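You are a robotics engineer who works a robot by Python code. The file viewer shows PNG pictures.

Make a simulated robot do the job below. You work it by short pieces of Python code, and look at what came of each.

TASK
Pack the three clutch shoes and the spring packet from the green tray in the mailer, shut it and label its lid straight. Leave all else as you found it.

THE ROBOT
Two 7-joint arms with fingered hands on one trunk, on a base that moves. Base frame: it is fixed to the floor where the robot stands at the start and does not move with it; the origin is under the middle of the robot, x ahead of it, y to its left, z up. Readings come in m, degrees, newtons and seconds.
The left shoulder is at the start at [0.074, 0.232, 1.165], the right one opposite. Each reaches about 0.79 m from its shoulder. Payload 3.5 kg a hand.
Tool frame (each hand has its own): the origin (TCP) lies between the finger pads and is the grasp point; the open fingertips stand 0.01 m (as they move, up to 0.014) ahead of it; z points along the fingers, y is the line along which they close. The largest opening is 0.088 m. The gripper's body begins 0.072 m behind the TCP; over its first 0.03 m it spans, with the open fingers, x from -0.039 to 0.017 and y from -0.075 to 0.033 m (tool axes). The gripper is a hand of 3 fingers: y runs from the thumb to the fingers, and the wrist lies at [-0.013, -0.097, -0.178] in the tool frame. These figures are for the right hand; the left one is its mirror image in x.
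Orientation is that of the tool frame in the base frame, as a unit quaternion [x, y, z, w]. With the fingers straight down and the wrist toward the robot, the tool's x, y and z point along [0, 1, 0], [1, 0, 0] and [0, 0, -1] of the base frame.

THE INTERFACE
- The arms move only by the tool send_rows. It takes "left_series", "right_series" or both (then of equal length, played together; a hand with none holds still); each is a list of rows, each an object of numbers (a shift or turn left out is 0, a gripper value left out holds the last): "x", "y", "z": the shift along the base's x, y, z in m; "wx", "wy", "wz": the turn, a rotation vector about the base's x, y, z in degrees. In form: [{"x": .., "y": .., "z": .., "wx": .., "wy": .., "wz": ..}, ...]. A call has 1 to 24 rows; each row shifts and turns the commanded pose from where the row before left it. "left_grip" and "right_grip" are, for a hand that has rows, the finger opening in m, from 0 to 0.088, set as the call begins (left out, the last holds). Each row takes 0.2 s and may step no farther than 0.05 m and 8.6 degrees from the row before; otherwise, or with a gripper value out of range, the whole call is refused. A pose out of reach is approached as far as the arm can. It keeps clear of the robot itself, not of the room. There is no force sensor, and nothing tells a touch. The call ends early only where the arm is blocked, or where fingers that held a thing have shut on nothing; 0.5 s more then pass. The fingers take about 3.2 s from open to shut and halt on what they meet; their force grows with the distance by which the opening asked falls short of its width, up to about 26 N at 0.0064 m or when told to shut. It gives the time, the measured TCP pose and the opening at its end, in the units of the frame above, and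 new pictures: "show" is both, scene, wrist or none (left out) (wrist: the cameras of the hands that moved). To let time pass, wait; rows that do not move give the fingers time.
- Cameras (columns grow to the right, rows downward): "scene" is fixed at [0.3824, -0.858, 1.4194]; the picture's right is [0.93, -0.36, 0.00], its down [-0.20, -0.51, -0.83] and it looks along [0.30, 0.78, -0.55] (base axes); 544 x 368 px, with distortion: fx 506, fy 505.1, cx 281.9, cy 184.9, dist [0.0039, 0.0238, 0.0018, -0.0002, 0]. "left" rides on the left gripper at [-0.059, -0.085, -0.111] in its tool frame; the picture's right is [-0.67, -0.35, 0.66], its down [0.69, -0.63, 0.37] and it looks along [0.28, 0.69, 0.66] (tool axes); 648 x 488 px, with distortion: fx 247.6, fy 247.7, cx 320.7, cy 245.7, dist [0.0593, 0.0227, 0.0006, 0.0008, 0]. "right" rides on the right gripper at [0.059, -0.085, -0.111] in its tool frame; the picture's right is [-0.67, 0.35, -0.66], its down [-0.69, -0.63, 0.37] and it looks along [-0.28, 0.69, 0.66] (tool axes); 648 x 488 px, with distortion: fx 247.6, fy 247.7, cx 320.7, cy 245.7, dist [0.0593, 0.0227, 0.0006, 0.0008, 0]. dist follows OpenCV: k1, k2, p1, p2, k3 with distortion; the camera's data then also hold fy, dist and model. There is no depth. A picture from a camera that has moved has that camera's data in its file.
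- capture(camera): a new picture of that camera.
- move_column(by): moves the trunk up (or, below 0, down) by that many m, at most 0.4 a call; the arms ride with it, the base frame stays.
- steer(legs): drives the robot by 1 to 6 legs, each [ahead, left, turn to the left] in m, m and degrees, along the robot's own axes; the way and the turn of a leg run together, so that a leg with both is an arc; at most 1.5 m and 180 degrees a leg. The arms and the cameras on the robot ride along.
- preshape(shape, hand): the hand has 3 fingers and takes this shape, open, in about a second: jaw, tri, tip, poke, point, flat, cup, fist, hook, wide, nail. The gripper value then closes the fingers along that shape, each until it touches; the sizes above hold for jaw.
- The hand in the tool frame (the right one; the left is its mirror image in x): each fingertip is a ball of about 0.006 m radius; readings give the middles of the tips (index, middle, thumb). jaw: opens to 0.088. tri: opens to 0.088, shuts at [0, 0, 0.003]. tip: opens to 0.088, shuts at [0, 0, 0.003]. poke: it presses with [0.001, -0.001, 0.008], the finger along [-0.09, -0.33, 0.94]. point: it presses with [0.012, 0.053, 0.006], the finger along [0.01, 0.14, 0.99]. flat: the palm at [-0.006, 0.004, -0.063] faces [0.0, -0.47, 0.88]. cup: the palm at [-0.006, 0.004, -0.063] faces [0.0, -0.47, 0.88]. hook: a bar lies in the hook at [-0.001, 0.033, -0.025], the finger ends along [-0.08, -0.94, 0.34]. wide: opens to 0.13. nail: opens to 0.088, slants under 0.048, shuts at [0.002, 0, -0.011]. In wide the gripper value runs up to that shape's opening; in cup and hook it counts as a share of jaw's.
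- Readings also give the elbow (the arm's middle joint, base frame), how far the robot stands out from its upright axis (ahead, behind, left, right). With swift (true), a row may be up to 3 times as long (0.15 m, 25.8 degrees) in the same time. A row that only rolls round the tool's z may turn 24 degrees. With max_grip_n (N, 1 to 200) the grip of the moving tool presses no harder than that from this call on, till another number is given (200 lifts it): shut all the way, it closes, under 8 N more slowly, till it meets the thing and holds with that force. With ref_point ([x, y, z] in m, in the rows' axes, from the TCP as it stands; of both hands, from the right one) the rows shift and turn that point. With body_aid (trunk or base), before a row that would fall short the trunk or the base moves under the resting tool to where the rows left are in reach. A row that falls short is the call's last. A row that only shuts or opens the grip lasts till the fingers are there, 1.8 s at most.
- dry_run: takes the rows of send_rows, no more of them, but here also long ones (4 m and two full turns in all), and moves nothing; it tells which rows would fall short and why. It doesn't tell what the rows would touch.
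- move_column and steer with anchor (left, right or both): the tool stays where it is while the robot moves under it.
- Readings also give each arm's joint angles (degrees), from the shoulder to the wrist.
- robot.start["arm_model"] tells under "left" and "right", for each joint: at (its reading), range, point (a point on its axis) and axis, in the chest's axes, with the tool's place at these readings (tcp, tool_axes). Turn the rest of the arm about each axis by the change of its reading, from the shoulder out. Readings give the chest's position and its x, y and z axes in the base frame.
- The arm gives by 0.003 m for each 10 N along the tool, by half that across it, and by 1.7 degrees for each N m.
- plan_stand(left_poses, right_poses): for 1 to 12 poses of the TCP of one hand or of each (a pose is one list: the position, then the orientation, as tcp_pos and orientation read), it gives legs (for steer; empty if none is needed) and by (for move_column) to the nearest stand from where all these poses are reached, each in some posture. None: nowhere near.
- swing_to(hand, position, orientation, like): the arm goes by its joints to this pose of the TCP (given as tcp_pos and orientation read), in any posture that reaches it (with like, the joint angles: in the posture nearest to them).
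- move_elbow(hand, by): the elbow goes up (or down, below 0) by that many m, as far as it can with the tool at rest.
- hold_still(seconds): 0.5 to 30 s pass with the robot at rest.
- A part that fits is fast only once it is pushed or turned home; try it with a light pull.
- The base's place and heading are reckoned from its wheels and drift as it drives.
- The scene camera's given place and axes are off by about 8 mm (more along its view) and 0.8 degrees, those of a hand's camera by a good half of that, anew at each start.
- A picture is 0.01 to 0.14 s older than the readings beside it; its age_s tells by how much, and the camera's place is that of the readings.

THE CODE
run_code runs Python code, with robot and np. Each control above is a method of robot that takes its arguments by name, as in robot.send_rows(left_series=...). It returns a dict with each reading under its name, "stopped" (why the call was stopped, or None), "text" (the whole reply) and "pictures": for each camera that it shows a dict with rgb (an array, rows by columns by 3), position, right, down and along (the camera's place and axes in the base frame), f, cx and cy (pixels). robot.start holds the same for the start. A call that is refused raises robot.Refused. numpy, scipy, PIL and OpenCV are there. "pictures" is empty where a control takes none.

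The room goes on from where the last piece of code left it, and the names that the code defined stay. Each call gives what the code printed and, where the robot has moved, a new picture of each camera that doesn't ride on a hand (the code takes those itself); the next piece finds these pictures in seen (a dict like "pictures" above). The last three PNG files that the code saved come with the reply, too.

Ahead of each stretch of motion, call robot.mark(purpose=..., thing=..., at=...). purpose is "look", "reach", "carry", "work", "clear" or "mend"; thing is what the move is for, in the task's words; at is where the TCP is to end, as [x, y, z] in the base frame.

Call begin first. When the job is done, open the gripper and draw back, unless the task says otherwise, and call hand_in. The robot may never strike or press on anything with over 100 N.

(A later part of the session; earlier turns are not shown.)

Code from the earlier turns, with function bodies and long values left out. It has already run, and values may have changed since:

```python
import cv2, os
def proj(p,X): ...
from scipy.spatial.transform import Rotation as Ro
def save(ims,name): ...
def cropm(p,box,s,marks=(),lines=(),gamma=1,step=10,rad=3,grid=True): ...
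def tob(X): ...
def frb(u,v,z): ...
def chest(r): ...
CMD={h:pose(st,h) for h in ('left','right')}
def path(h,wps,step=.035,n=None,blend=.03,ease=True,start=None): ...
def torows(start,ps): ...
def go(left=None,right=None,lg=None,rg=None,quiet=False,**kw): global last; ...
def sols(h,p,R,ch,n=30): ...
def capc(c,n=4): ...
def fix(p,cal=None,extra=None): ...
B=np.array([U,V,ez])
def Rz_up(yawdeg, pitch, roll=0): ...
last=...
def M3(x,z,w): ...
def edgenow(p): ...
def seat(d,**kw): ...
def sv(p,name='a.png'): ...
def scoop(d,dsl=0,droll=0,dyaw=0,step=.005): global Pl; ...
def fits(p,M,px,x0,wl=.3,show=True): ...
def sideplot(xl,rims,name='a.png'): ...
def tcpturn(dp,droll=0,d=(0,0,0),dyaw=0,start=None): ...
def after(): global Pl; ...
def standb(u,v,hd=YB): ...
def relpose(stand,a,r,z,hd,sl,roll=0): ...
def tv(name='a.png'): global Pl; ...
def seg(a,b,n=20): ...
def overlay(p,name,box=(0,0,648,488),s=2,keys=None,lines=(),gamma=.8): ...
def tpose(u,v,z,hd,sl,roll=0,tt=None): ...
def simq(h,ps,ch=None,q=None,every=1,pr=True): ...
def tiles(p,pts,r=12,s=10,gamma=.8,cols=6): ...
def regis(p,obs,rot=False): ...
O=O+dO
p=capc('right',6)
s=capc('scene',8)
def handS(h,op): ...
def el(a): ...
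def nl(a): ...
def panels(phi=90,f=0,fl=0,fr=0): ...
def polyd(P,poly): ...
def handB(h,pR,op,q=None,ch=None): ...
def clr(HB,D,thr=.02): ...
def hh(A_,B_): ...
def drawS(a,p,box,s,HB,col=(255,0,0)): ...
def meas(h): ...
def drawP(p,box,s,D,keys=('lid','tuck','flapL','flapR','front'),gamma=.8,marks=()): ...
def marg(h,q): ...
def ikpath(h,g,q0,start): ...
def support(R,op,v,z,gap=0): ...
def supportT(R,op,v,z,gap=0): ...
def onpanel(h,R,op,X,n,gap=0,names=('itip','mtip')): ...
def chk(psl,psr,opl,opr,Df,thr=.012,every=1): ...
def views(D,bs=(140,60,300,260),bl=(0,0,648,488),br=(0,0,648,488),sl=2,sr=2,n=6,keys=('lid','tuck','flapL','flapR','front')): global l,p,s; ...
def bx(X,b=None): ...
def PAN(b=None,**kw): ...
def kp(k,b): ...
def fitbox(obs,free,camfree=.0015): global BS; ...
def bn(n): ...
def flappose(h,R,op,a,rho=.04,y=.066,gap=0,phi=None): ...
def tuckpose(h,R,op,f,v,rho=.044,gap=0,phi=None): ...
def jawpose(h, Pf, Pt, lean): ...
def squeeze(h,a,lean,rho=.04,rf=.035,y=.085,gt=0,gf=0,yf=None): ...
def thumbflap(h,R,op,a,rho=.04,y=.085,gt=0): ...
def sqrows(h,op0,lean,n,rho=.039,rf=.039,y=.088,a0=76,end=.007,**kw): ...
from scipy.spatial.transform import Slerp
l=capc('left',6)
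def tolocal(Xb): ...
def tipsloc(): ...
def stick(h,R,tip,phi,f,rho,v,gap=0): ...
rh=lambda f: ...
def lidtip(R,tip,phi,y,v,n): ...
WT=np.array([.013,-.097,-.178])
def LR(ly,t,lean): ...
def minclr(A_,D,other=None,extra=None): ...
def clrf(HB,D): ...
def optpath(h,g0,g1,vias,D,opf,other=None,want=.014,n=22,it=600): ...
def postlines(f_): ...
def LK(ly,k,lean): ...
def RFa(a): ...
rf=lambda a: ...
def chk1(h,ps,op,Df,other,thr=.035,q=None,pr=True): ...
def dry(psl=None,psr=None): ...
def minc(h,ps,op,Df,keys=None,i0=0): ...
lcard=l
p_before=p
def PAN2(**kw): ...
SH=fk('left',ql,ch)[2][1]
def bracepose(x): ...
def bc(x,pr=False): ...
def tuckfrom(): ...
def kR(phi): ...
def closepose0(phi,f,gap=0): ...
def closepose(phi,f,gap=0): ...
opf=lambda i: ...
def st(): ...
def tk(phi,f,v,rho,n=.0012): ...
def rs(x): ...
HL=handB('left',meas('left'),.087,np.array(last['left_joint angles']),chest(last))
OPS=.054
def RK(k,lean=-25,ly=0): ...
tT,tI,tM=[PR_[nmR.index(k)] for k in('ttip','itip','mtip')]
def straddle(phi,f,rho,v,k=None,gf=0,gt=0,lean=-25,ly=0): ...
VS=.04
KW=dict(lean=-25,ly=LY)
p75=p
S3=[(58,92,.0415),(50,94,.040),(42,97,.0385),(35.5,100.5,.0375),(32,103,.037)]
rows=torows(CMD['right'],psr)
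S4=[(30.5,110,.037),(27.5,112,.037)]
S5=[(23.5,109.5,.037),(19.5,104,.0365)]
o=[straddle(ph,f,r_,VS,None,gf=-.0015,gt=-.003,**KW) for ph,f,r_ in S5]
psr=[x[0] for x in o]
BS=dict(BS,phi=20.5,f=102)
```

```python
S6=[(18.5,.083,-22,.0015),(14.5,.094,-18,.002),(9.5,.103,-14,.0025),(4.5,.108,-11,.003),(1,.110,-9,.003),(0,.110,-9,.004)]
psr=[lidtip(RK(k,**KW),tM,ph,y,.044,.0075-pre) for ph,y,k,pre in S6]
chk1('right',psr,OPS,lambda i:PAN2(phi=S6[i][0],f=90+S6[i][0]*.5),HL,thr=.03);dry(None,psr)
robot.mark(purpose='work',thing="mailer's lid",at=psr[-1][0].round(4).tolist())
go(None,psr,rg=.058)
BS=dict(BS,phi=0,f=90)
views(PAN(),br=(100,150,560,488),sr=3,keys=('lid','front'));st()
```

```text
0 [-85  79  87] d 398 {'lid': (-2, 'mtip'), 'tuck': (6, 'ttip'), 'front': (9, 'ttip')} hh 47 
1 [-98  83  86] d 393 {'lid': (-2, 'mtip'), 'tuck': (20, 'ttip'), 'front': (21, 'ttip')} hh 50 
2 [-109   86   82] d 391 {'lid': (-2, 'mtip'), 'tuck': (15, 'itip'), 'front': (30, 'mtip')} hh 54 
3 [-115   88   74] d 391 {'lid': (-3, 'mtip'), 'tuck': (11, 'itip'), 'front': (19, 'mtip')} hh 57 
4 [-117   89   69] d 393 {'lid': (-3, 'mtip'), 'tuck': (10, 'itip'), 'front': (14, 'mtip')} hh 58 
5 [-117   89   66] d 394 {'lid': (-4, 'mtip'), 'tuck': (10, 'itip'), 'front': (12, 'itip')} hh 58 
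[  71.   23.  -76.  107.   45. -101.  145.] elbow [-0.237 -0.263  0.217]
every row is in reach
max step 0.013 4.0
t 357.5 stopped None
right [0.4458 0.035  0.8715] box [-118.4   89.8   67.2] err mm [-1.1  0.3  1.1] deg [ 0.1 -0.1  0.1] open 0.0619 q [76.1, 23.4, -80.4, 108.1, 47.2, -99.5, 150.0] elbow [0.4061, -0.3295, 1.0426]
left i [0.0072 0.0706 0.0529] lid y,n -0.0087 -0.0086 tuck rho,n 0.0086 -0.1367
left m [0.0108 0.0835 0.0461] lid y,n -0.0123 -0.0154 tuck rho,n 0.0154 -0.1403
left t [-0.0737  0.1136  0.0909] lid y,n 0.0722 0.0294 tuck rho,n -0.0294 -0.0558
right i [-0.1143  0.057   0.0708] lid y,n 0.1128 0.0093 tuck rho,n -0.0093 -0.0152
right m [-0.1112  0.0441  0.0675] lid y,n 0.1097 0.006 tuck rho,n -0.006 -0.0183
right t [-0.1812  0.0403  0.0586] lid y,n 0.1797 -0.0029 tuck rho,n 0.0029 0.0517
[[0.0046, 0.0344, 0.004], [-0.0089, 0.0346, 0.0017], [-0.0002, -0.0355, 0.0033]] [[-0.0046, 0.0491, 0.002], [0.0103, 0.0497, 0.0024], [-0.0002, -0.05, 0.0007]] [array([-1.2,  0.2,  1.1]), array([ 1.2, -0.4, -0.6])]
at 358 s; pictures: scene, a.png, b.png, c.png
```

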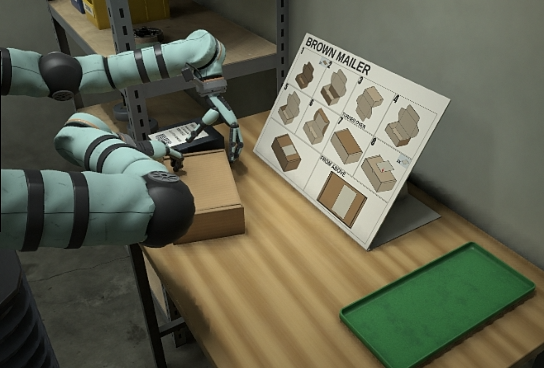

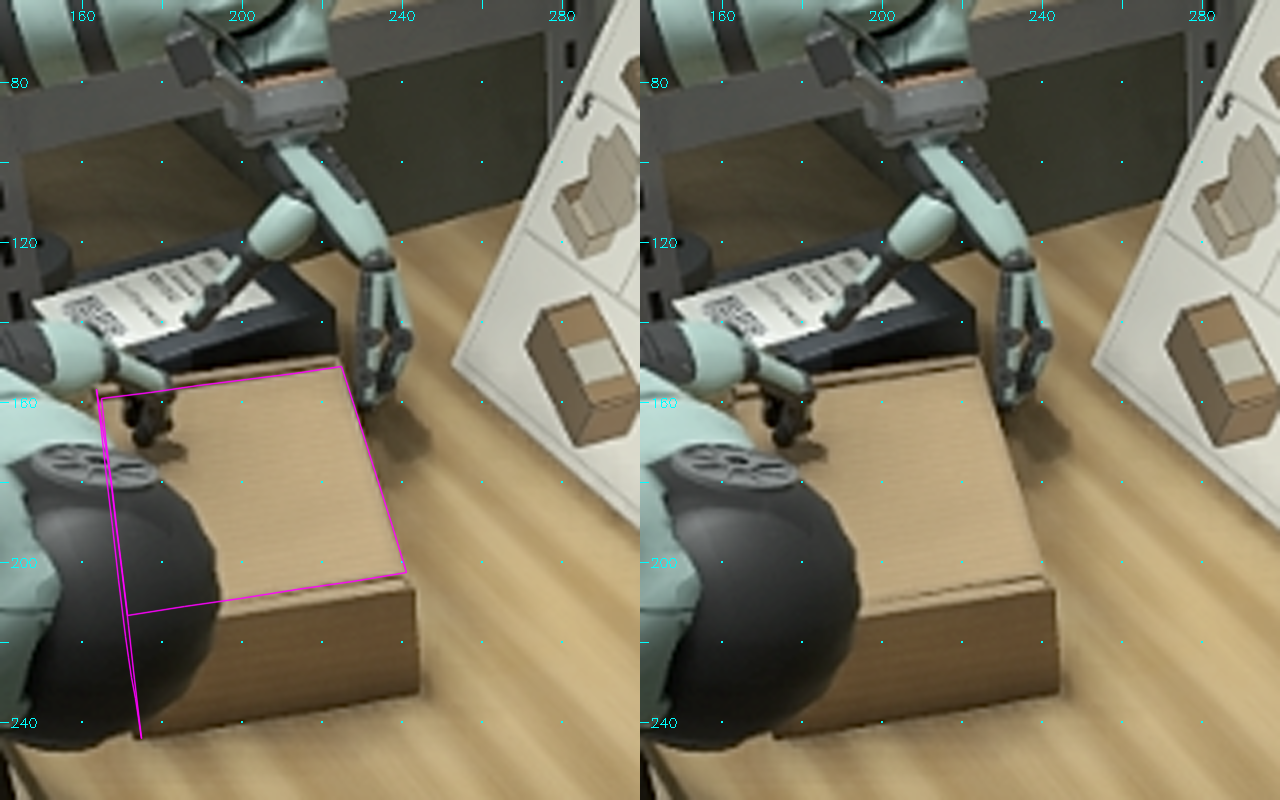

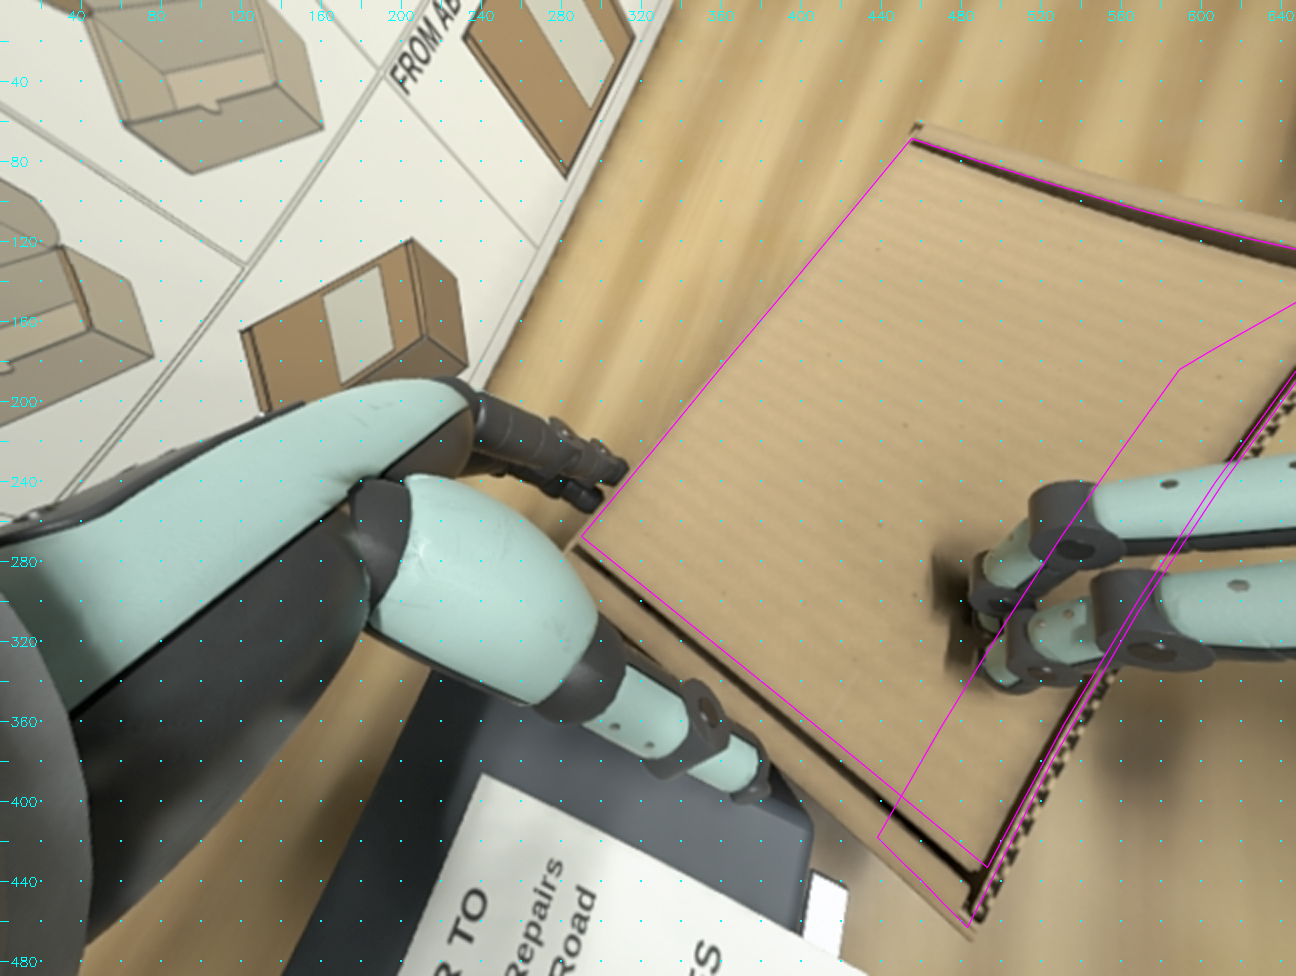

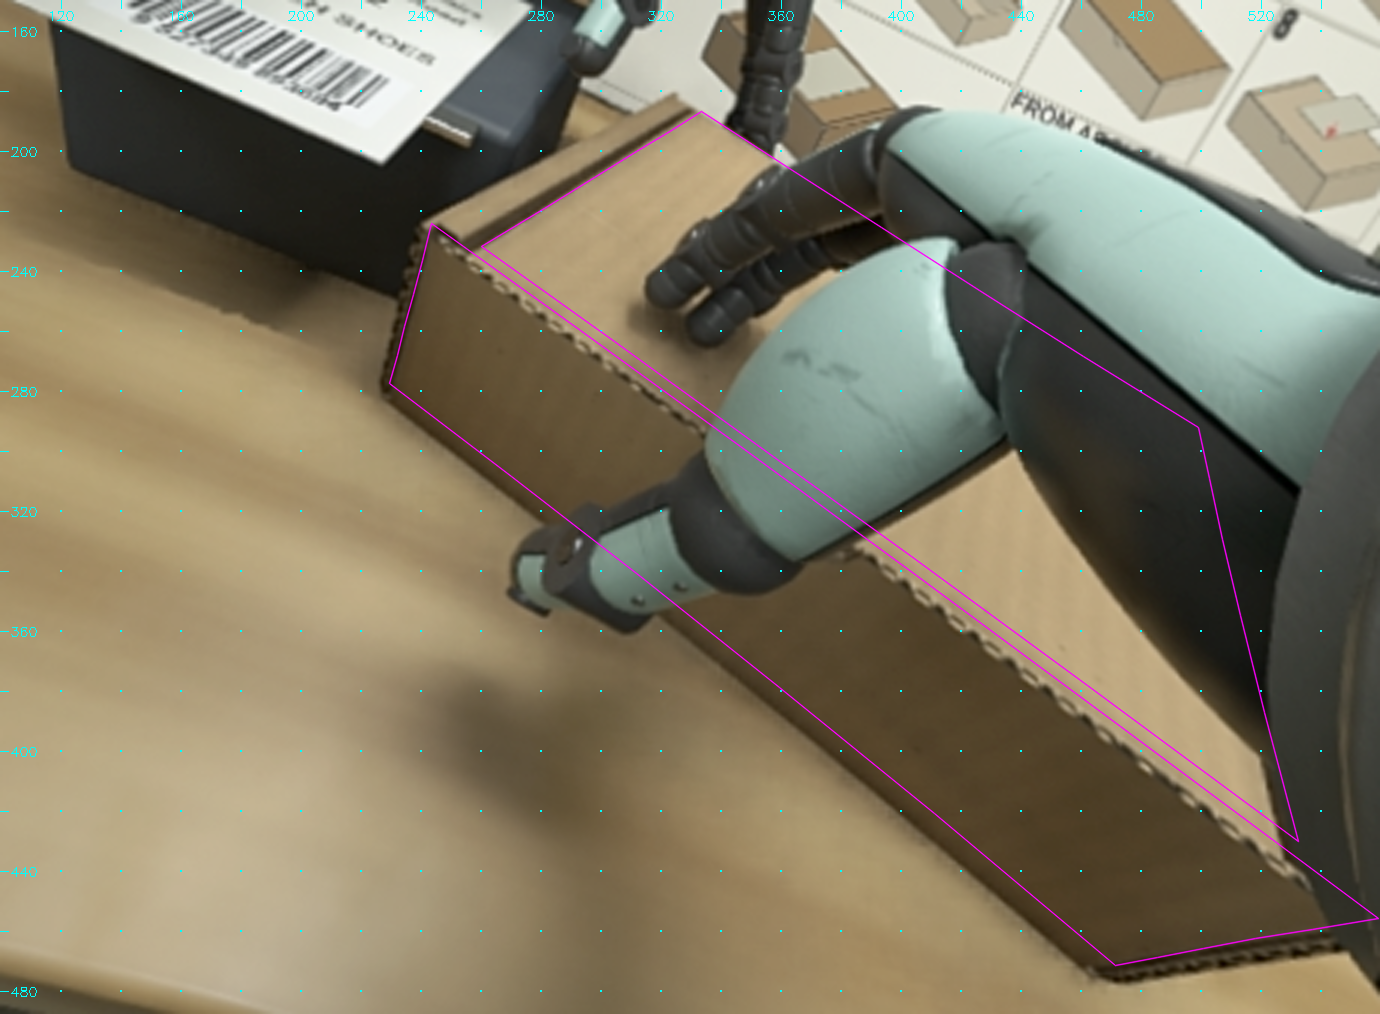

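```python
lclosed=l
c0=CMD['right'];psr=[(c0[0]+bn(np.array(d))@B,c0[1]) for d in((0,0,.003),(0,-.002,.011),(.004,-.012,.028))]
robot.mark(purpose='clear',thing="mailer's lid",at=psr[-1][0].round(4).tolist())
go(None,psr)
views(PAN(),br=(100,150,560,488),sr=3,keys=('lid','front'));st()
```

```text
t 358.6 stopped None
right [0.4486 0.0227 0.9   ] box [-118.1   77.2   95.7] err mm [-0.9  0.4  1.6] deg [ 0.2 -0.   0.2] open 0.0622 q [78.3, 26.8, -78.1, 112.6, 51.9, -102.0, 150.3] elbow [0.4176, -0.3433, 1.0608]
left i [0.0074 0.0706 0.0528] lid y,n -0.0089 -0.0087 tuck rho,n 0.0087 -0.1369
left m [0.011  0.0834 0.046 ] lid y,n -0.0125 -0.0155 tuck rho,n 0.0155 -0.1405
left t [-0.0735  0.1136  0.0908] lid y,n 0.072 0.0293 tuck rho,n -0.0293 -0.056
right i [-0.1101  0.0452  0.0992] lid y,n 0.1086 0.0377 tuck rho,n -0.0377 -0.0194
right m [-0.107   0.0323  0.096 ] lid y,n 0.1055 0.0345 tuck rho,n -0.0345 -0.0225
right t [-0.1776  0.0286  0.0873] lid y,n 0.1761 0.0258 tuck rho,n -0.0258 0.0481
[[0.0046, 0.0344, 0.004], [-0.0089, 0.0346, 0.0017], [0.0003, -0.036, 0.0033]] [[-0.0046, 0.0491, 0.002], [0.0103, 0.0497, 0.0024], [-0.0002, -0.05, 0.0007]] [array([-1. ,  0.3,  1.6]), array([ 1.4, -0.4, -0.7])]
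at 359 s; pictures: scene, a.png, b.png, c.png
```

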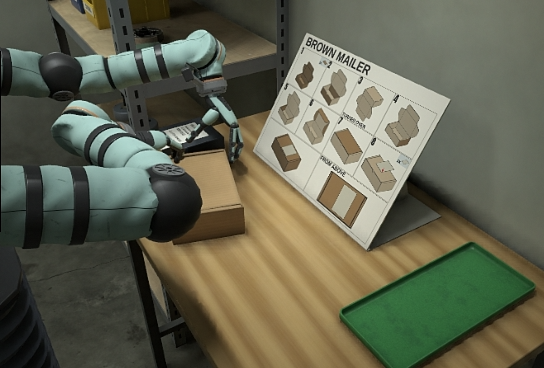

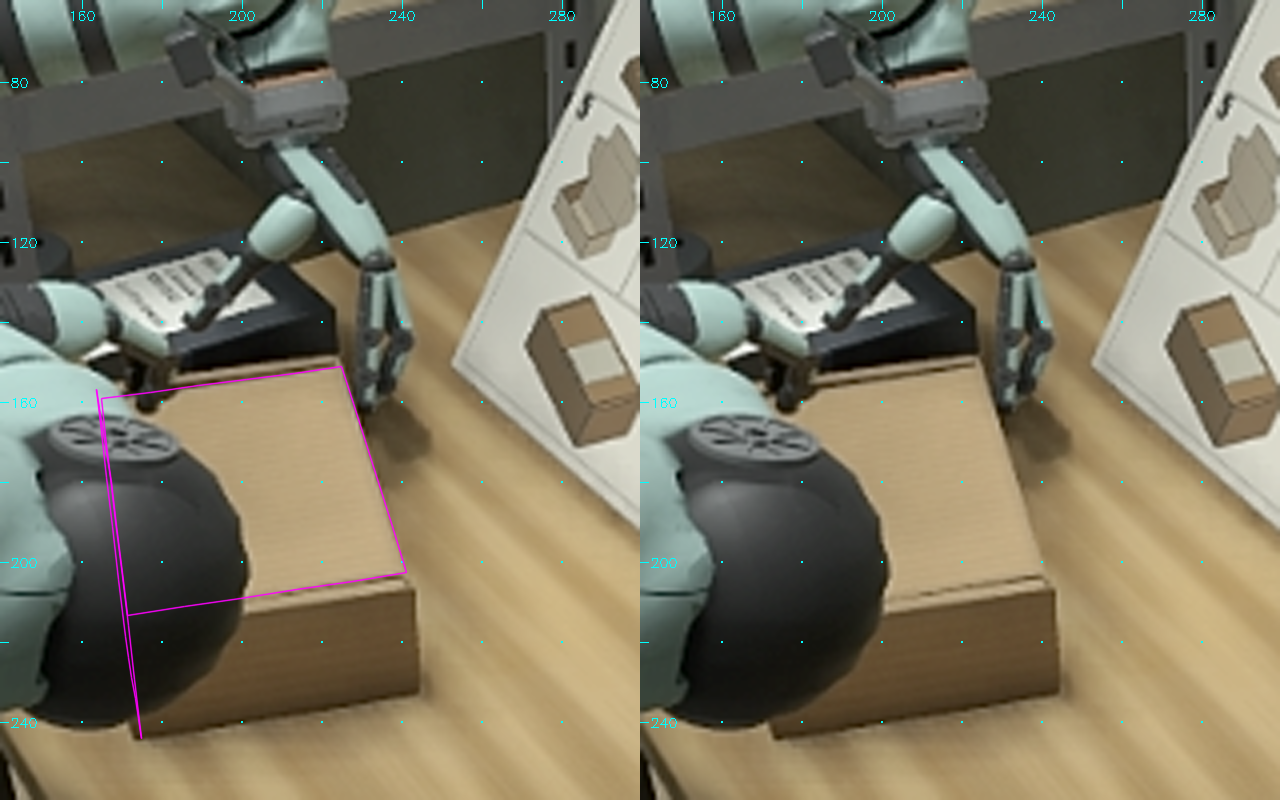

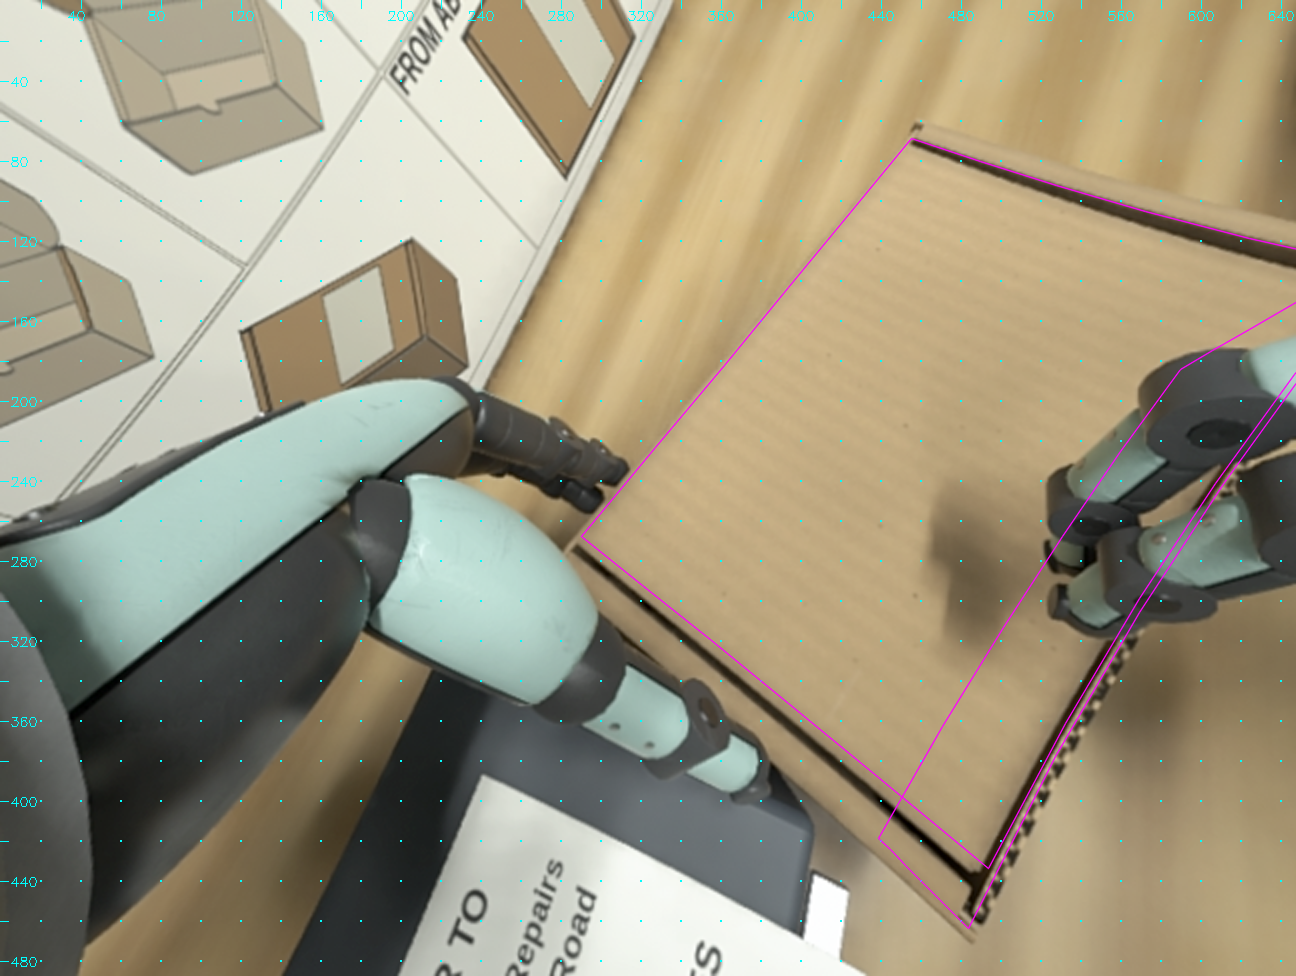

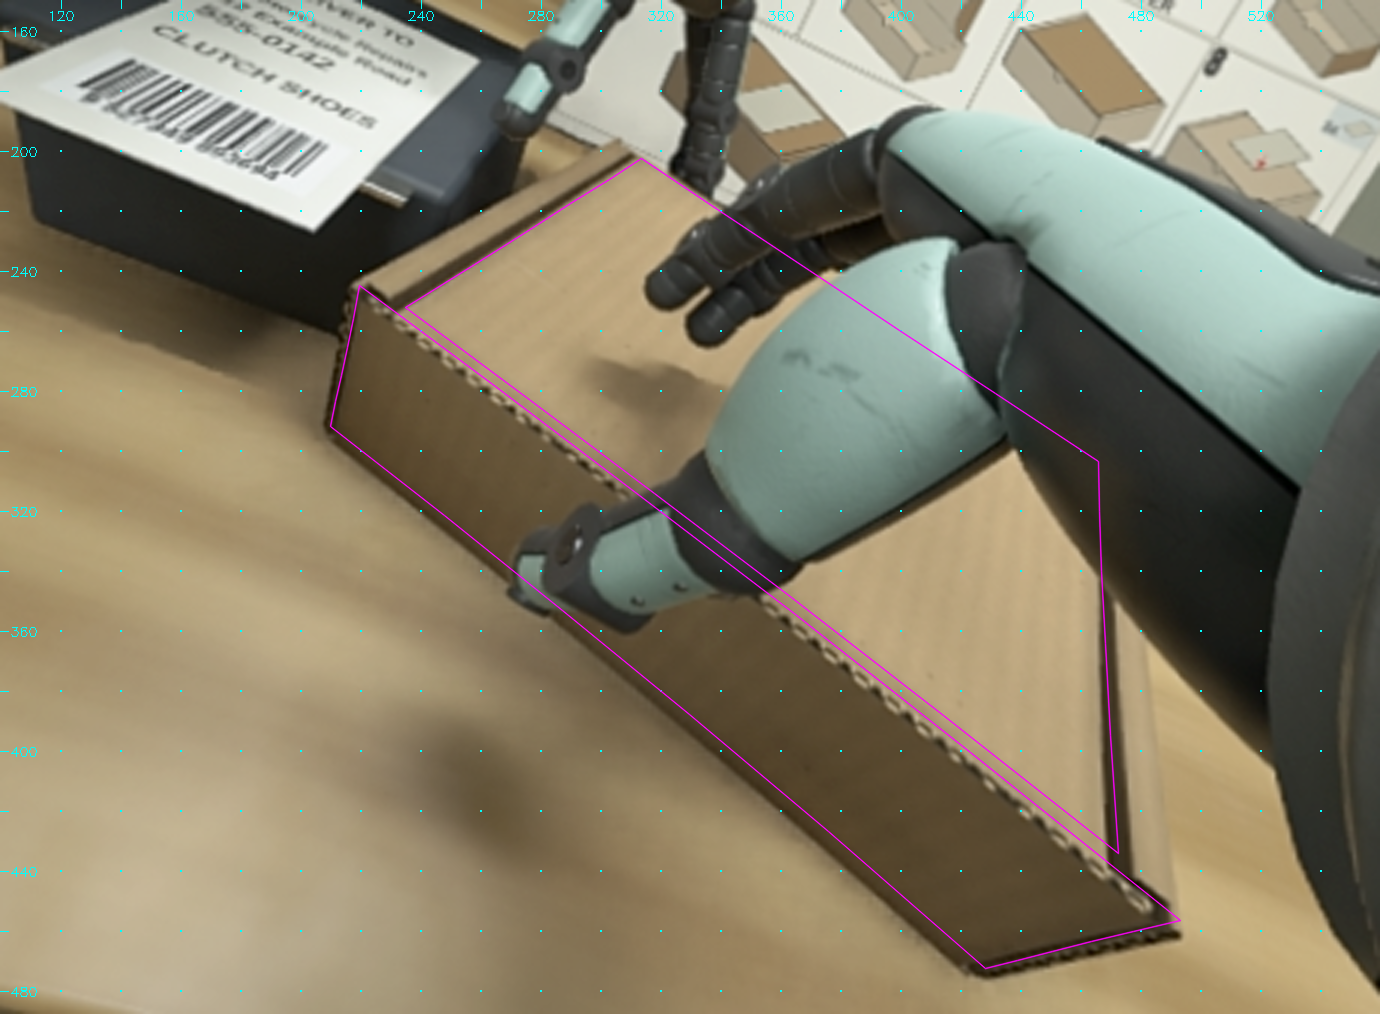

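```python
def warp(pic,P0,A,Bv,na,nb,gamma=.8):
    f=fix(pic);i,j=np.meshgrid(np.arange(na),np.arange(nb));P=np.array(P0)+i[...,None]*np.array(A)+j[...,None]*np.array(Bv);uv=proj(f,P.reshape(-1,3)@B+O).reshape(nb,na,2).astype(np.float32)
    im=cv2.remap(np.asarray(pic['rgb']).astype(np.float32),uv[...,0],uv[...,1],cv2.INTER_CUBIC);return (np.clip(im/255,0,1)**gamma*255).astype(np.uint8)
up=np.array([.139,0,.243]);up/=np.linalg.norm(up);sc=.0004
save([warp(lcard,np.array([.134,.16,0])+up*.2,[0,-sc,0],-up*sc,1100,520)],'a.png')
save([warp(p75,np.array([.134,.16,0])+up*.2,[0,-sc,0],-up*sc,1100,520)],'b.png')
sc=.0004
def lab(pic,z=.0716):
    a=warp(pic,[.07,.27,z],[0,-sc,0],[-sc,0,0],360,450)
    cv2.rectangle(a,(int((.27-.236)/sc),int((.07-.0315)/sc)),(int((.27-.159)/sc),int((.07+.084)/sc)),(255,0,255),1);return a
save([lab(x) for x in(p,p75,l,p_before)],'c.png')
```

```text
at 359 s; pictures: a.png, b.png, c.png
```

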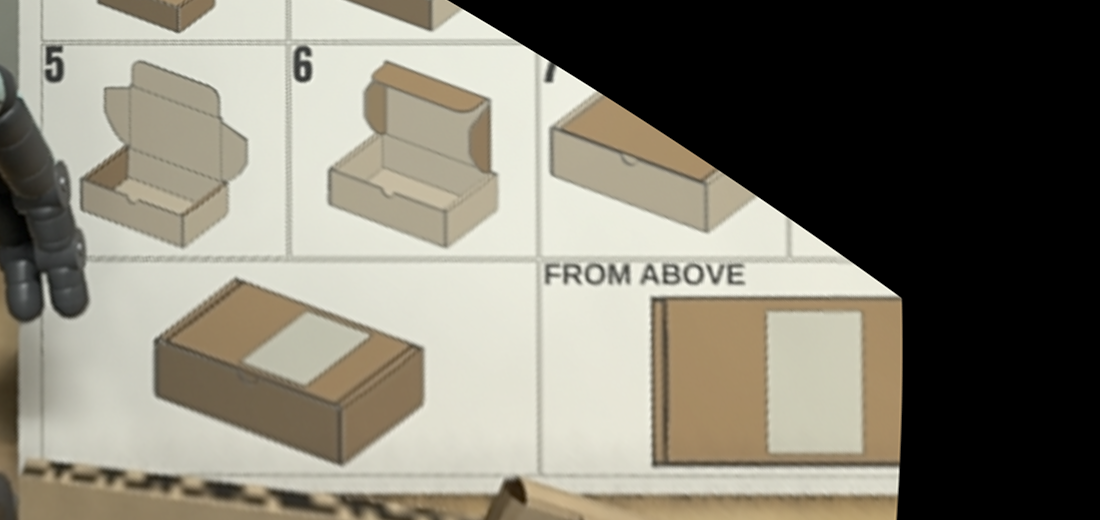

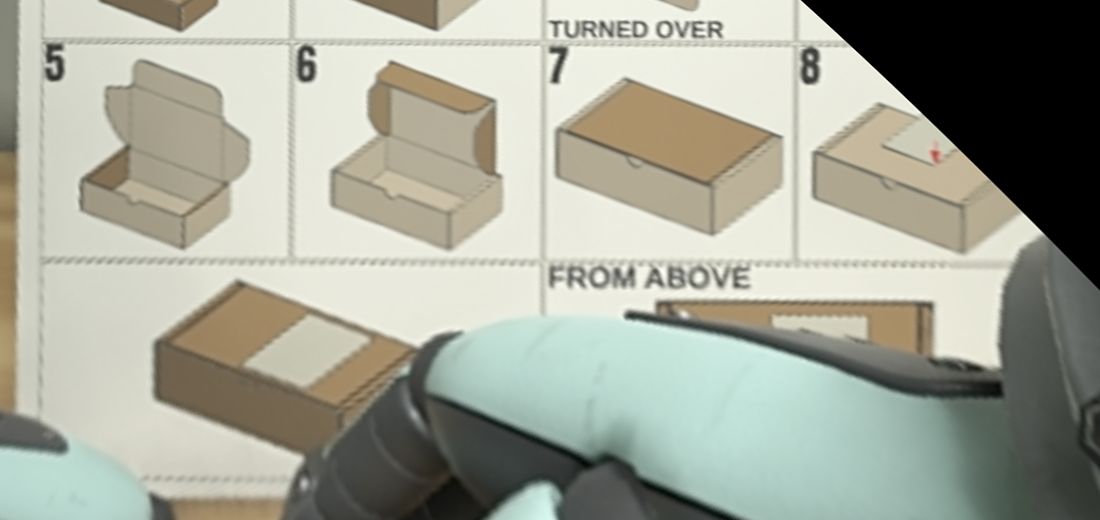

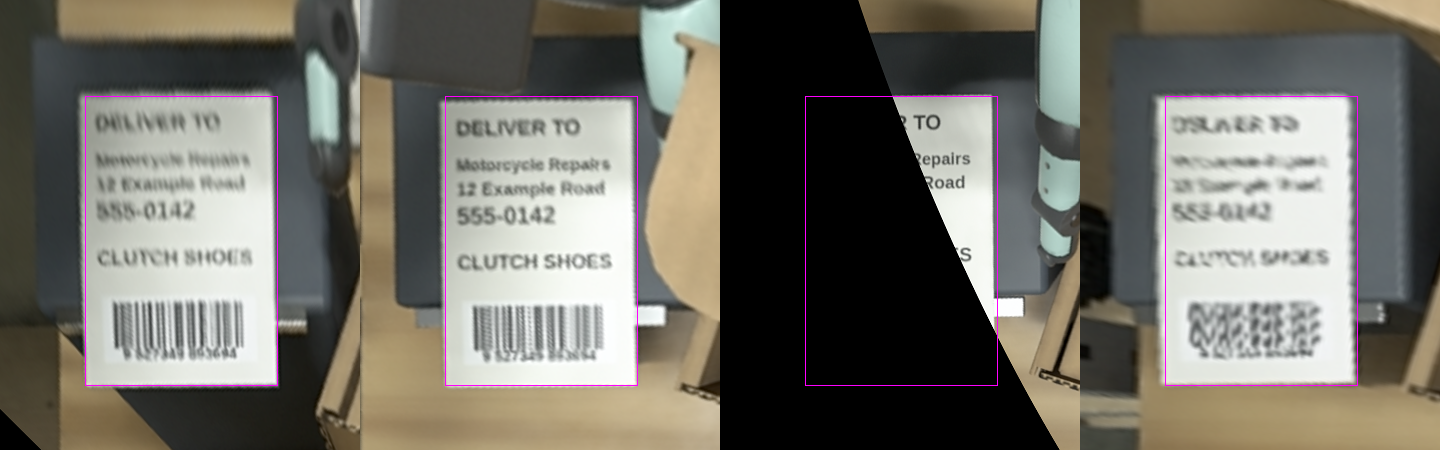

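```python
ch=chest(last);ql=np.array(last['left_joint angles']);qr=np.array(last['right_joint angles'])
RG=Rz_up(.7,0);gG=(frb(-.0772,.198,.0716),RG);gP=(frb(-.112,.198,.073),RG)
RPL=Rz_up(BS['yaw'],12);gPL=(frb(*bx([-.116,-.02,.085])),RPL)
for g in(gP,gG,gPL):
    print(tob(g[0]+g[1]@WT).round(3),np.linalg.norm(g[0]+g[1]@WT-SH).round(3))
    seen_=set()
    for x in sols('left',*g,ch,n=25):
        key=tuple(np.round(np.array(x[1])/25))
        if key not in seen_: seen_.add(key);print('  ',x)
rv=Ro.from_matrix(RG@CMD['left'][1].T).as_rotvec();print(np.degrees(np.linalg.norm(rv)),(rv/np.linalg.norm(rv))@B.T)
```

```text
[-0.29   0.183  0.17 ] 0.288
   (13, [8.0, 21.0, -23.0, 131.0, 143.0, 92.0, 6.0], [0.02, 0.2, 0.85])
   (12, [24.0, 46.0, -43.0, 132.0, 26.0, -97.0, -85.0], [0.08, 0.31, 0.93])
   (12, [20.0, 41.0, -37.0, 132.0, 24.0, -96.0, -93.0], [0.06, 0.29, 0.91])
   (12, [18.0, 40.0, -36.0, 132.0, 146.0, 96.0, 27.0], [0.06, 0.29, 0.9])
   (11, [60.0, 62.0, -84.0, 133.0, 32.0, -97.0, -49.0], [0.18, 0.35, 1.06])
   (11, [27.0, 48.0, -46.0, 133.0, 148.0, 97.0, 39.0], [0.09, 0.32, 0.94])
   (10, [66.0, 62.0, -91.0, 134.0, 32.0, -97.0, -44.0], [0.19, 0.35, 1.08])
[-0.255  0.183  0.169] 0.316
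   (18, [38.0, 53.0, -54.0, 126.0, 30.0, -92.0, -75.0], [0.13, 0.34, 0.98])
   (18, [35.0, 51.0, -51.0, 126.0, 29.0, -93.0, -79.0], [0.12, 0.33, 0.96])
   (18, [29.0, 45.0, -43.0, 126.0, 28.0, -93.0, -88.0], [0.1, 0.31, 0.93])
   (18, [24.0, 39.0, -36.0, 126.0, 26.0, -92.0, -96.0], [0.09, 0.29, 0.91])
   (17, [64.0, 61.0, -85.0, 127.0, 32.0, -90.0, -52.0], [0.19, 0.35, 1.07])
   (17, [50.0, 59.0, -69.0, 127.0, 31.0, -92.0, -64.0], [0.16, 0.35, 1.02])
   (16, [17.0, 29.0, -27.0, 125.0, 148.0, 91.0, 16.0], [0.06, 0.24, 0.87])
   (12, [28.0, 45.0, -42.0, 126.0, 152.0, 93.0, 37.0], [0.1, 0.31, 0.93])
[-0.26   0.054  0.217] 0.338
   (24, [28.0, 6.0, -36.0, 120.0, 139.0, 116.0, -11.0], [0.14, 0.13, 0.86])
   (23, [46.0, 26.0, -53.0, 121.0, 50.0, -112.0, -87.0], [0.21, 0.22, 0.93])
   (23, [45.0, 25.0, -52.0, 121.0, 50.0, -113.0, -88.0], [0.2, 0.22, 0.92])
   (22, [69.0, 37.0, -76.0, 122.0, 56.0, -99.0, -67.0], [0.27, 0.25, 1.03])
   (22, [61.0, 35.0, -68.0, 122.0, 55.0, -104.0, -74.0], [0.25, 0.25, 1.0])
   (22, [23.0, -1.0, -31.0, 120.0, 134.0, 115.0, -19.0], [0.12, 0.09, 0.85])
165.50386690873972 [ 0.45375478 -0.31824375 -0.83236261]
at 359 s; pictures: none, as the robot has not moved
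```

```python
LABD=np.array([[-.084,.160,.0716],[-.084,.237,.0716],[.0315,.238,.0716],[.0315,.161,.0716]])
def PAN3():
    D=PAN2();D={k:D[k] for k in('lid','front','back','outL','outR')};D['label']=LABD;return D
c0=CMD['left'];w0=c0[0]+c0[1]@WT;w1=gP[0]+gP[1]@WT
n=23;wt=np.ones(n);wt[0]=.25;wt[1]=.6;wt[-1]=.4;wt[-2]=.8;tt=np.cumsum(wt)/wt.sum();sl=Slerp([0,1],Ro.from_matrix([c0[1],gP[1]]))
wp=np.ones(n);wp[0]=.6;wp[-1]=.45;tp=np.cumsum(wp)/wp.sum()
Cs=np.array([w0,frb(.0,.19,.33),frb(-.28,.185,.29),w1])
bez=lambda t:(1-t)**3*Cs[0]+3*t*(1-t)**2*Cs[1]+3*t*t*(1-t)*Cs[2]+t**3*Cs[3]
psl=[(bez(b_)-sl(min(1,a)).as_matrix()@WT,sl(min(1,a)).as_matrix()) for a,b_ in zip(tt,tp)]
OPP=.042;RP=LR(90,0,0);gW=(frb(*bx([-.03,-.105,.125])),LR(85,0,0))
psr=path('right',[(frb(*bx([-.11,-.06,.125])),Slerp([0,1],Ro.from_matrix([CMD['right'][1],gW[1]]))(.4).as_matrix()),gW],n=14);psr=psr+[psr[-1]]*(n-14)
opl=lambda i:max(.028,.087-.0055*max(0,i-2))
chk1('left',psl,opl,PAN3(),lambda i:handB('right',psr[i],.05),thr=.045)
chk1('right',psr[:14],lambda i:max(OPP,.06-.0055*(i+1)),PAN3(),lambda i:handB('left',psl[i],opl(i)),thr=.035);dry(psl,psr)
```

```text
0 [  0 106  77] d 563 {'lid': (-4, 'i0'), 'back': (-7, 'itip'), 'outL': (16, 'm0'), 'label': (25, 'ttip'), 'disp': (16, 'ttip')} hh 75 
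1 [-10 116  82] d 552 {'lid': (-7, 'itip'), 'back': (-4, 'm0'), 'outL': (10, 'm1'), 'label': (23, 'ttip'), 'disp': (21, 'ttip')} hh 94 
2 [-21 132  84] d 540 {'lid': (-7, 'itip'), 'back': (9, 'm1'), 'outL': (2, 'm0'), 'label': (24, 'ttip'), 'disp': (24, 'ttip')} hh 100 
3 [-32 149  85] d 525 {'lid': (-6, 'itip'), 'back': (26, 'm1'), 'outL': (-6, 'mtip'), 'label': (25, 'ttip'), 'disp': (13, 'mtip')} hh 104 
4 [-43 166  87] d 509 {'lid': (5, 'i0'), 'back': (43, 'm2'), 'outL': (-3, 'itip'), 'label': (17, 'mtip'), 'disp': (-5, 'mtip')} hh 114 
5 [-53 182  88] d 492 {'lid': (14, 'i1'), 'front': (32, 'itip'), 'outL': (7, 'i0'), 'label': (2, 'm0'), 'disp': (-15, 'mtip')} hh 126 
6 [-63 197  89] d 473 {'lid': (23, 'i1'), 'front': (25, 'i0'), 'outL': (15, 'i1'), 'label': (-7, 'm0'), 'disp': (-14, 'mtip')} hh 136 
7 [-72 211  90] d 454 {'lid': (29, 'i2'), 'front': (23, 'i1'), 'outL': (22, 'i1'), 'label': (-7, 'm0'), 'disp': (-12, 'itip')} hh 146 
8 [-81 223  91] d 434 {'lid': (36, 'i2'), 'front': (27, 'i2'), 'outL': (28, 'i2'), 'label': (-8, 'i0'), 'disp': (-10, 'itip')} hh 159 
9 [-88 234  93] d 414 {'front': (37, 'i2'), 'outL': (38, 'i2'), 'label': (-7, 'mtip'), 'disp': (-7, 'mtip')} hh 174 
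10 [-95 243  94] d 393 {'label': (-5, 'mtip'), 'disp': (-5, 'mtip')} hh 191 
11 [-101  251   95] d 374 {'label': (2, 'mtip'), 'disp': (2, 'mtip')} hh 206 
12 [-106  255   96] d 355 {'label': (8, 'mtip'), 'disp': (9, 'mtip')} hh 220 
13 [-110  258   97] d 337 {'label': (15, 'mtip'), 'disp': (14, 'mtip')} hh 230 
14 [-113  258   98] d 321 {'label': (18, 'mtip'), 'disp': (18, 'mtip')} hh 236 
15 [-116  256   98] d 307 {'label': (20, 'mtip'), 'disp': (21, 'mtip')} hh 241 
16 [-117  252   97] d 295 {'label': (22, 'mtip'), 'disp': (23, 'mtip')} hh 246 
17 [-118  246   96] d 286 {'label': (22, 'mtip'), 'disp': (24, 'mtip')} hh 250 
18 [-118  237   93] d 280 {'label': (23, 'mtip'), 'disp': (24, 'mtip')} hh 252 
19 [-117  227   90] d 277 {'label': (22, 'mtip'), 'disp': (23, 'mtip')} hh 254 
20 [-115  215   85] d 278 {'label': (21, 'mtip'), 'disp': (22, 'mtip'), 'table': (42, 'i2')} hh 254 
21 [-114  204   77] d 283 {'label': (23, 'mtip'), 'disp': (20, 'mtip'), 'table': (33, 'i2')} hh 253 
22 [-112  198   73] d 286 {'front': (42, 'mtip'), 'outL': (42, 'mtip'), 'label': (24, 'mtip'), 'disp': (19, 'mtip'), 'table': (29, 'i2')} hh 247 
[ 45.  59. -67. 133.  30. -98. -62.] elbow [-0.354  0.461  0.207]
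0 [-117   66   98] d 367 {'lid': (28, 'mtip')} hh 74 
1 [-117   46  104] d 354 {'lid': (34, 'mtip')} hh 95 
2 [-117   28  109] d 344 {} hh 103 
3 [-116    9  115] d 336 {} hh 107 
4 [-116  -10  121] d 331 {} hh 117 
5 [-112  -24  124] d 334 {} hh 128 
6 [-105  -34  125] d 344 {} hh 138 
7 [-97 -42 125] d 356 {} hh 147 
8 [-89 -51 125] d 369 {} hh 160 
9 [-81 -60 125] d 383 {} hh 176 
10 [-73 -68 125] d 397 {} hh 192 
11 [-65 -77 125] d 412 {} hh 207 
12 [-58 -85 125] d 427 {} hh 221 
13 [-54 -89 125] d 434 {} hh 231 
[ 86.  58. -79.  97. 113. -51.  -1.] elbow [-0.258 -0.404  0.352]
every row is in reach
max step 0.02 7.9
max step 0.02 6.0
at 359 s; pictures: scene
```

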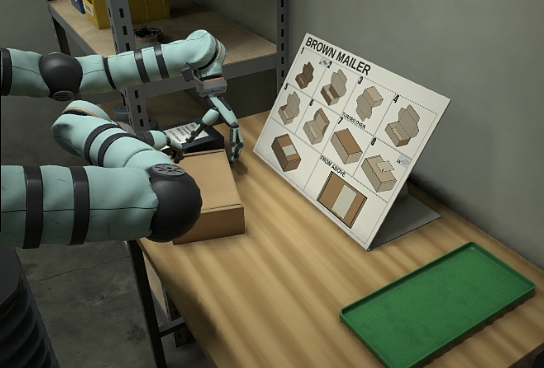

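```python
gup=(c0[0]+bn([.004,.004,.035])@B,c0[1])
wps=optpath('left',gup,gP,[(-.04,.16,.135,.25),(-.125,.205,.115,.8)],PAN3(),lambda t:max(.028,.08-.12*t),None,want=.028)
psl=path('left',[gup]+wps,n=24,blend=.025)
opl=lambda i:max(.028,.087-.0055*max(0,i-1))
chk1('left',psl,opl,PAN3(),lambda i:handB('right',psr[min(i,13)],.05),thr=.045);psr=psr[:14]+[psr[13]]*10;dry(psl,psr)
```

```text
2.104 1.039 [[-0.028  0.104  0.174  0.357]
 [-0.116  0.11   0.124  0.877]]
0 [  8 103  93] d 568 {'lid': (6, 'mtip'), 'back': (7, 'mtip'), 'outL': (20, 'mtip'), 'label': (40, 'ttip'), 'disp': (32, 'ttip')} hh 77 
1 [  7 104 113] d 566 {'lid': (20, 'mtip'), 'back': (22, 'mtip'), 'outL': (31, 'mtip')} hh 92 
2 [  2 104 121] d 561 {'lid': (28, 'mtip'), 'back': (29, 'mtip'), 'outL': (38, 'mtip')} hh 103 
3 [ -2 104 130] d 556 {'lid': (37, 'mtip'), 'back': (39, 'mtip')} hh 100 
4 [ -7 104 139] d 549 {} hh 97 
5 [-12 104 147] d 542 {} hh 89 
6 [-17 104 155] d 533 {} hh 79 
7 [-22 104 164] d 523 {} hh 70 
8 [-27 104 172] d 512 {} hh 66 
9 [-34 105 171] d 498 {} hh 63 
10 [-41 105 167] d 482 {} hh 60 
11 [-49 106 162] d 464 {} hh 61 
12 [-57 106 158] d 447 {} hh 69 
13 [-64 106 153] d 429 {} hh 78 
14 [-72 107 149] d 410 {} hh 86 
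15 [-80 107 145] d 392 {} hh 96 
16 [-87 108 140] d 374 {} hh 109 
17 [-95 108 136] d 356 {'lid': (44, 'i1'), 'front': (44, 'i1')} hh 123 
18 [-103  109  131] d 339 {'lid': (40, 'm2'), 'front': (41, 'm2')} hh 137 
19 [-110  109  127] d 323 {'lid': (38, 'm1'), 'front': (38, 'm1')} hh 148 
20 [-115  121  117] d 305 {'lid': (33, 'm0'), 'front': (33, 'm0'), 'outL': (45, 'itip'), 'disp': (36, 'itip')} hh 166 
21 [-114  151  100] d 290 {'lid': (25, 'mtip'), 'front': (24, 'mtip'), 'outL': (25, 'mtip'), 'label': (23, 'itip'), 'disp': (22, 'mtip')} hh 199 
22 [-113  183   82] d 284 {'lid': (39, 'mtip'), 'front': (30, 'mtip'), 'outL': (29, 'mtip'), 'label': (20, 'mtip'), 'disp': (19, 'mtip'), 'table': (38, 'i2')} hh 232 
23 [-112  198   73] d 285 {'front': (42, 'mtip'), 'outL': (42, 'mtip'), 'label': (24, 'mtip'), 'disp': (19, 'mtip'), 'table': (29, 'i2')} hh 247 
[ 63.  62. -88. 134.  32. -97. -47.] elbow [-0.312  0.453  0.266]
every row is in reach
max step 0.037 7.8
max step 0.02 6.0
at 359 s; pictures: scene
```

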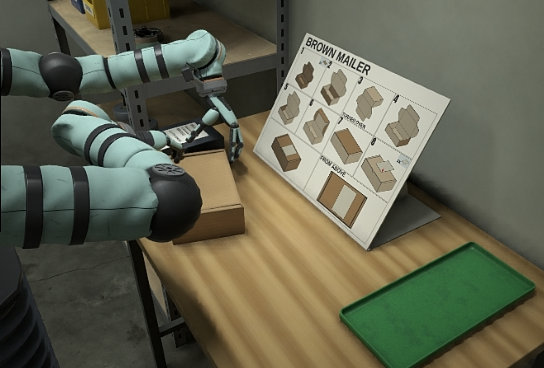

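```python
gup=(c0[0]+bn([.007,.004,.035])@B,c0[1])
wps=[(frb(-.03,.112,.17),sl(.357).as_matrix()),(frb(-.122,.165,.125),sl(.877).as_matrix()),gP]
psl=path('left',[gup]+wps,n=24,blend=.025);opl=lambda i:max(.028,.087-.0055*(i+1))
m=minc('left',psl[1:],opl,PAN3(),i0=1);hm=min(hh(handB('left',a,opl(i)),handB('right',b_,.05))[0] for i,(a,b_) in enumerate(zip(psl,psr)));print(m,hm);dry(psl,psr)
assert min(m.values())>=15 and m['post']>=28 and hm>=40
robot.mark(purpose='reach',thing="label",at=gG[0].round(4).tolist())
go(psl,psr,lg=.028,rg=OPP)
s,l,p=capc('scene',6),capc('left',6),capc('right',6)
save(drawP(l,(0,0,648,488),2,PAN3(),('lid','label','front')),'b.png');save(drawP(p,(0,0,648,488),2,PAN3(),('lid','label','front')),'c.png');save([lab(x) for x in(l,p,s)],'a.png')
print(last['left_fingertips'],last['right_fingertips'])
```

```text
{'lid': 21, 'front': 37, 'back': 23, 'outL': 30, 'outR': 159, 'label': 21, 'disp': 19, 'post': 66, 'shelf': 112, 'table': 29, 'card': 109} 71
every row is in reach
max step 0.023 7.8
max step 0.02 6.0
t 363.9 stopped None
left [0.4307 0.1419 0.8781] box [-111.9  197.6   73.8] err mm [ 0.1 -0.4  0.8] deg [-0.2  0.4  0.4] open 0.0283 q [50.5, 60.9, -73.2, 133.7, 31.6, -97.8, -56.6] elbow [0.1518, 0.352, 1.0337]
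right [ 0.5429 -0.1278  0.9288] box [-55.6 -89.  124.5] err mm [-1.7 -0.  -0.5] deg [0.1 0.1 0.3] open 0.0421 q [92.2, 58.5, -87.1, 97.3, 116.0, -45.1, -3.8] elbow [0.4078, -0.4738, 1.1787]
[[-0.0053, 0.0207, 0.0031], [0.0088, 0.0198, 0.0029], [-0.0002, -0.0209, 0.0023]] [[0.0049, 0.0267, 0.0031], [-0.009, 0.0273, 0.0036], [0.0, -0.0275, 0.003]]
at 364 s; pictures: scene, b.png, c.png, a.png
```

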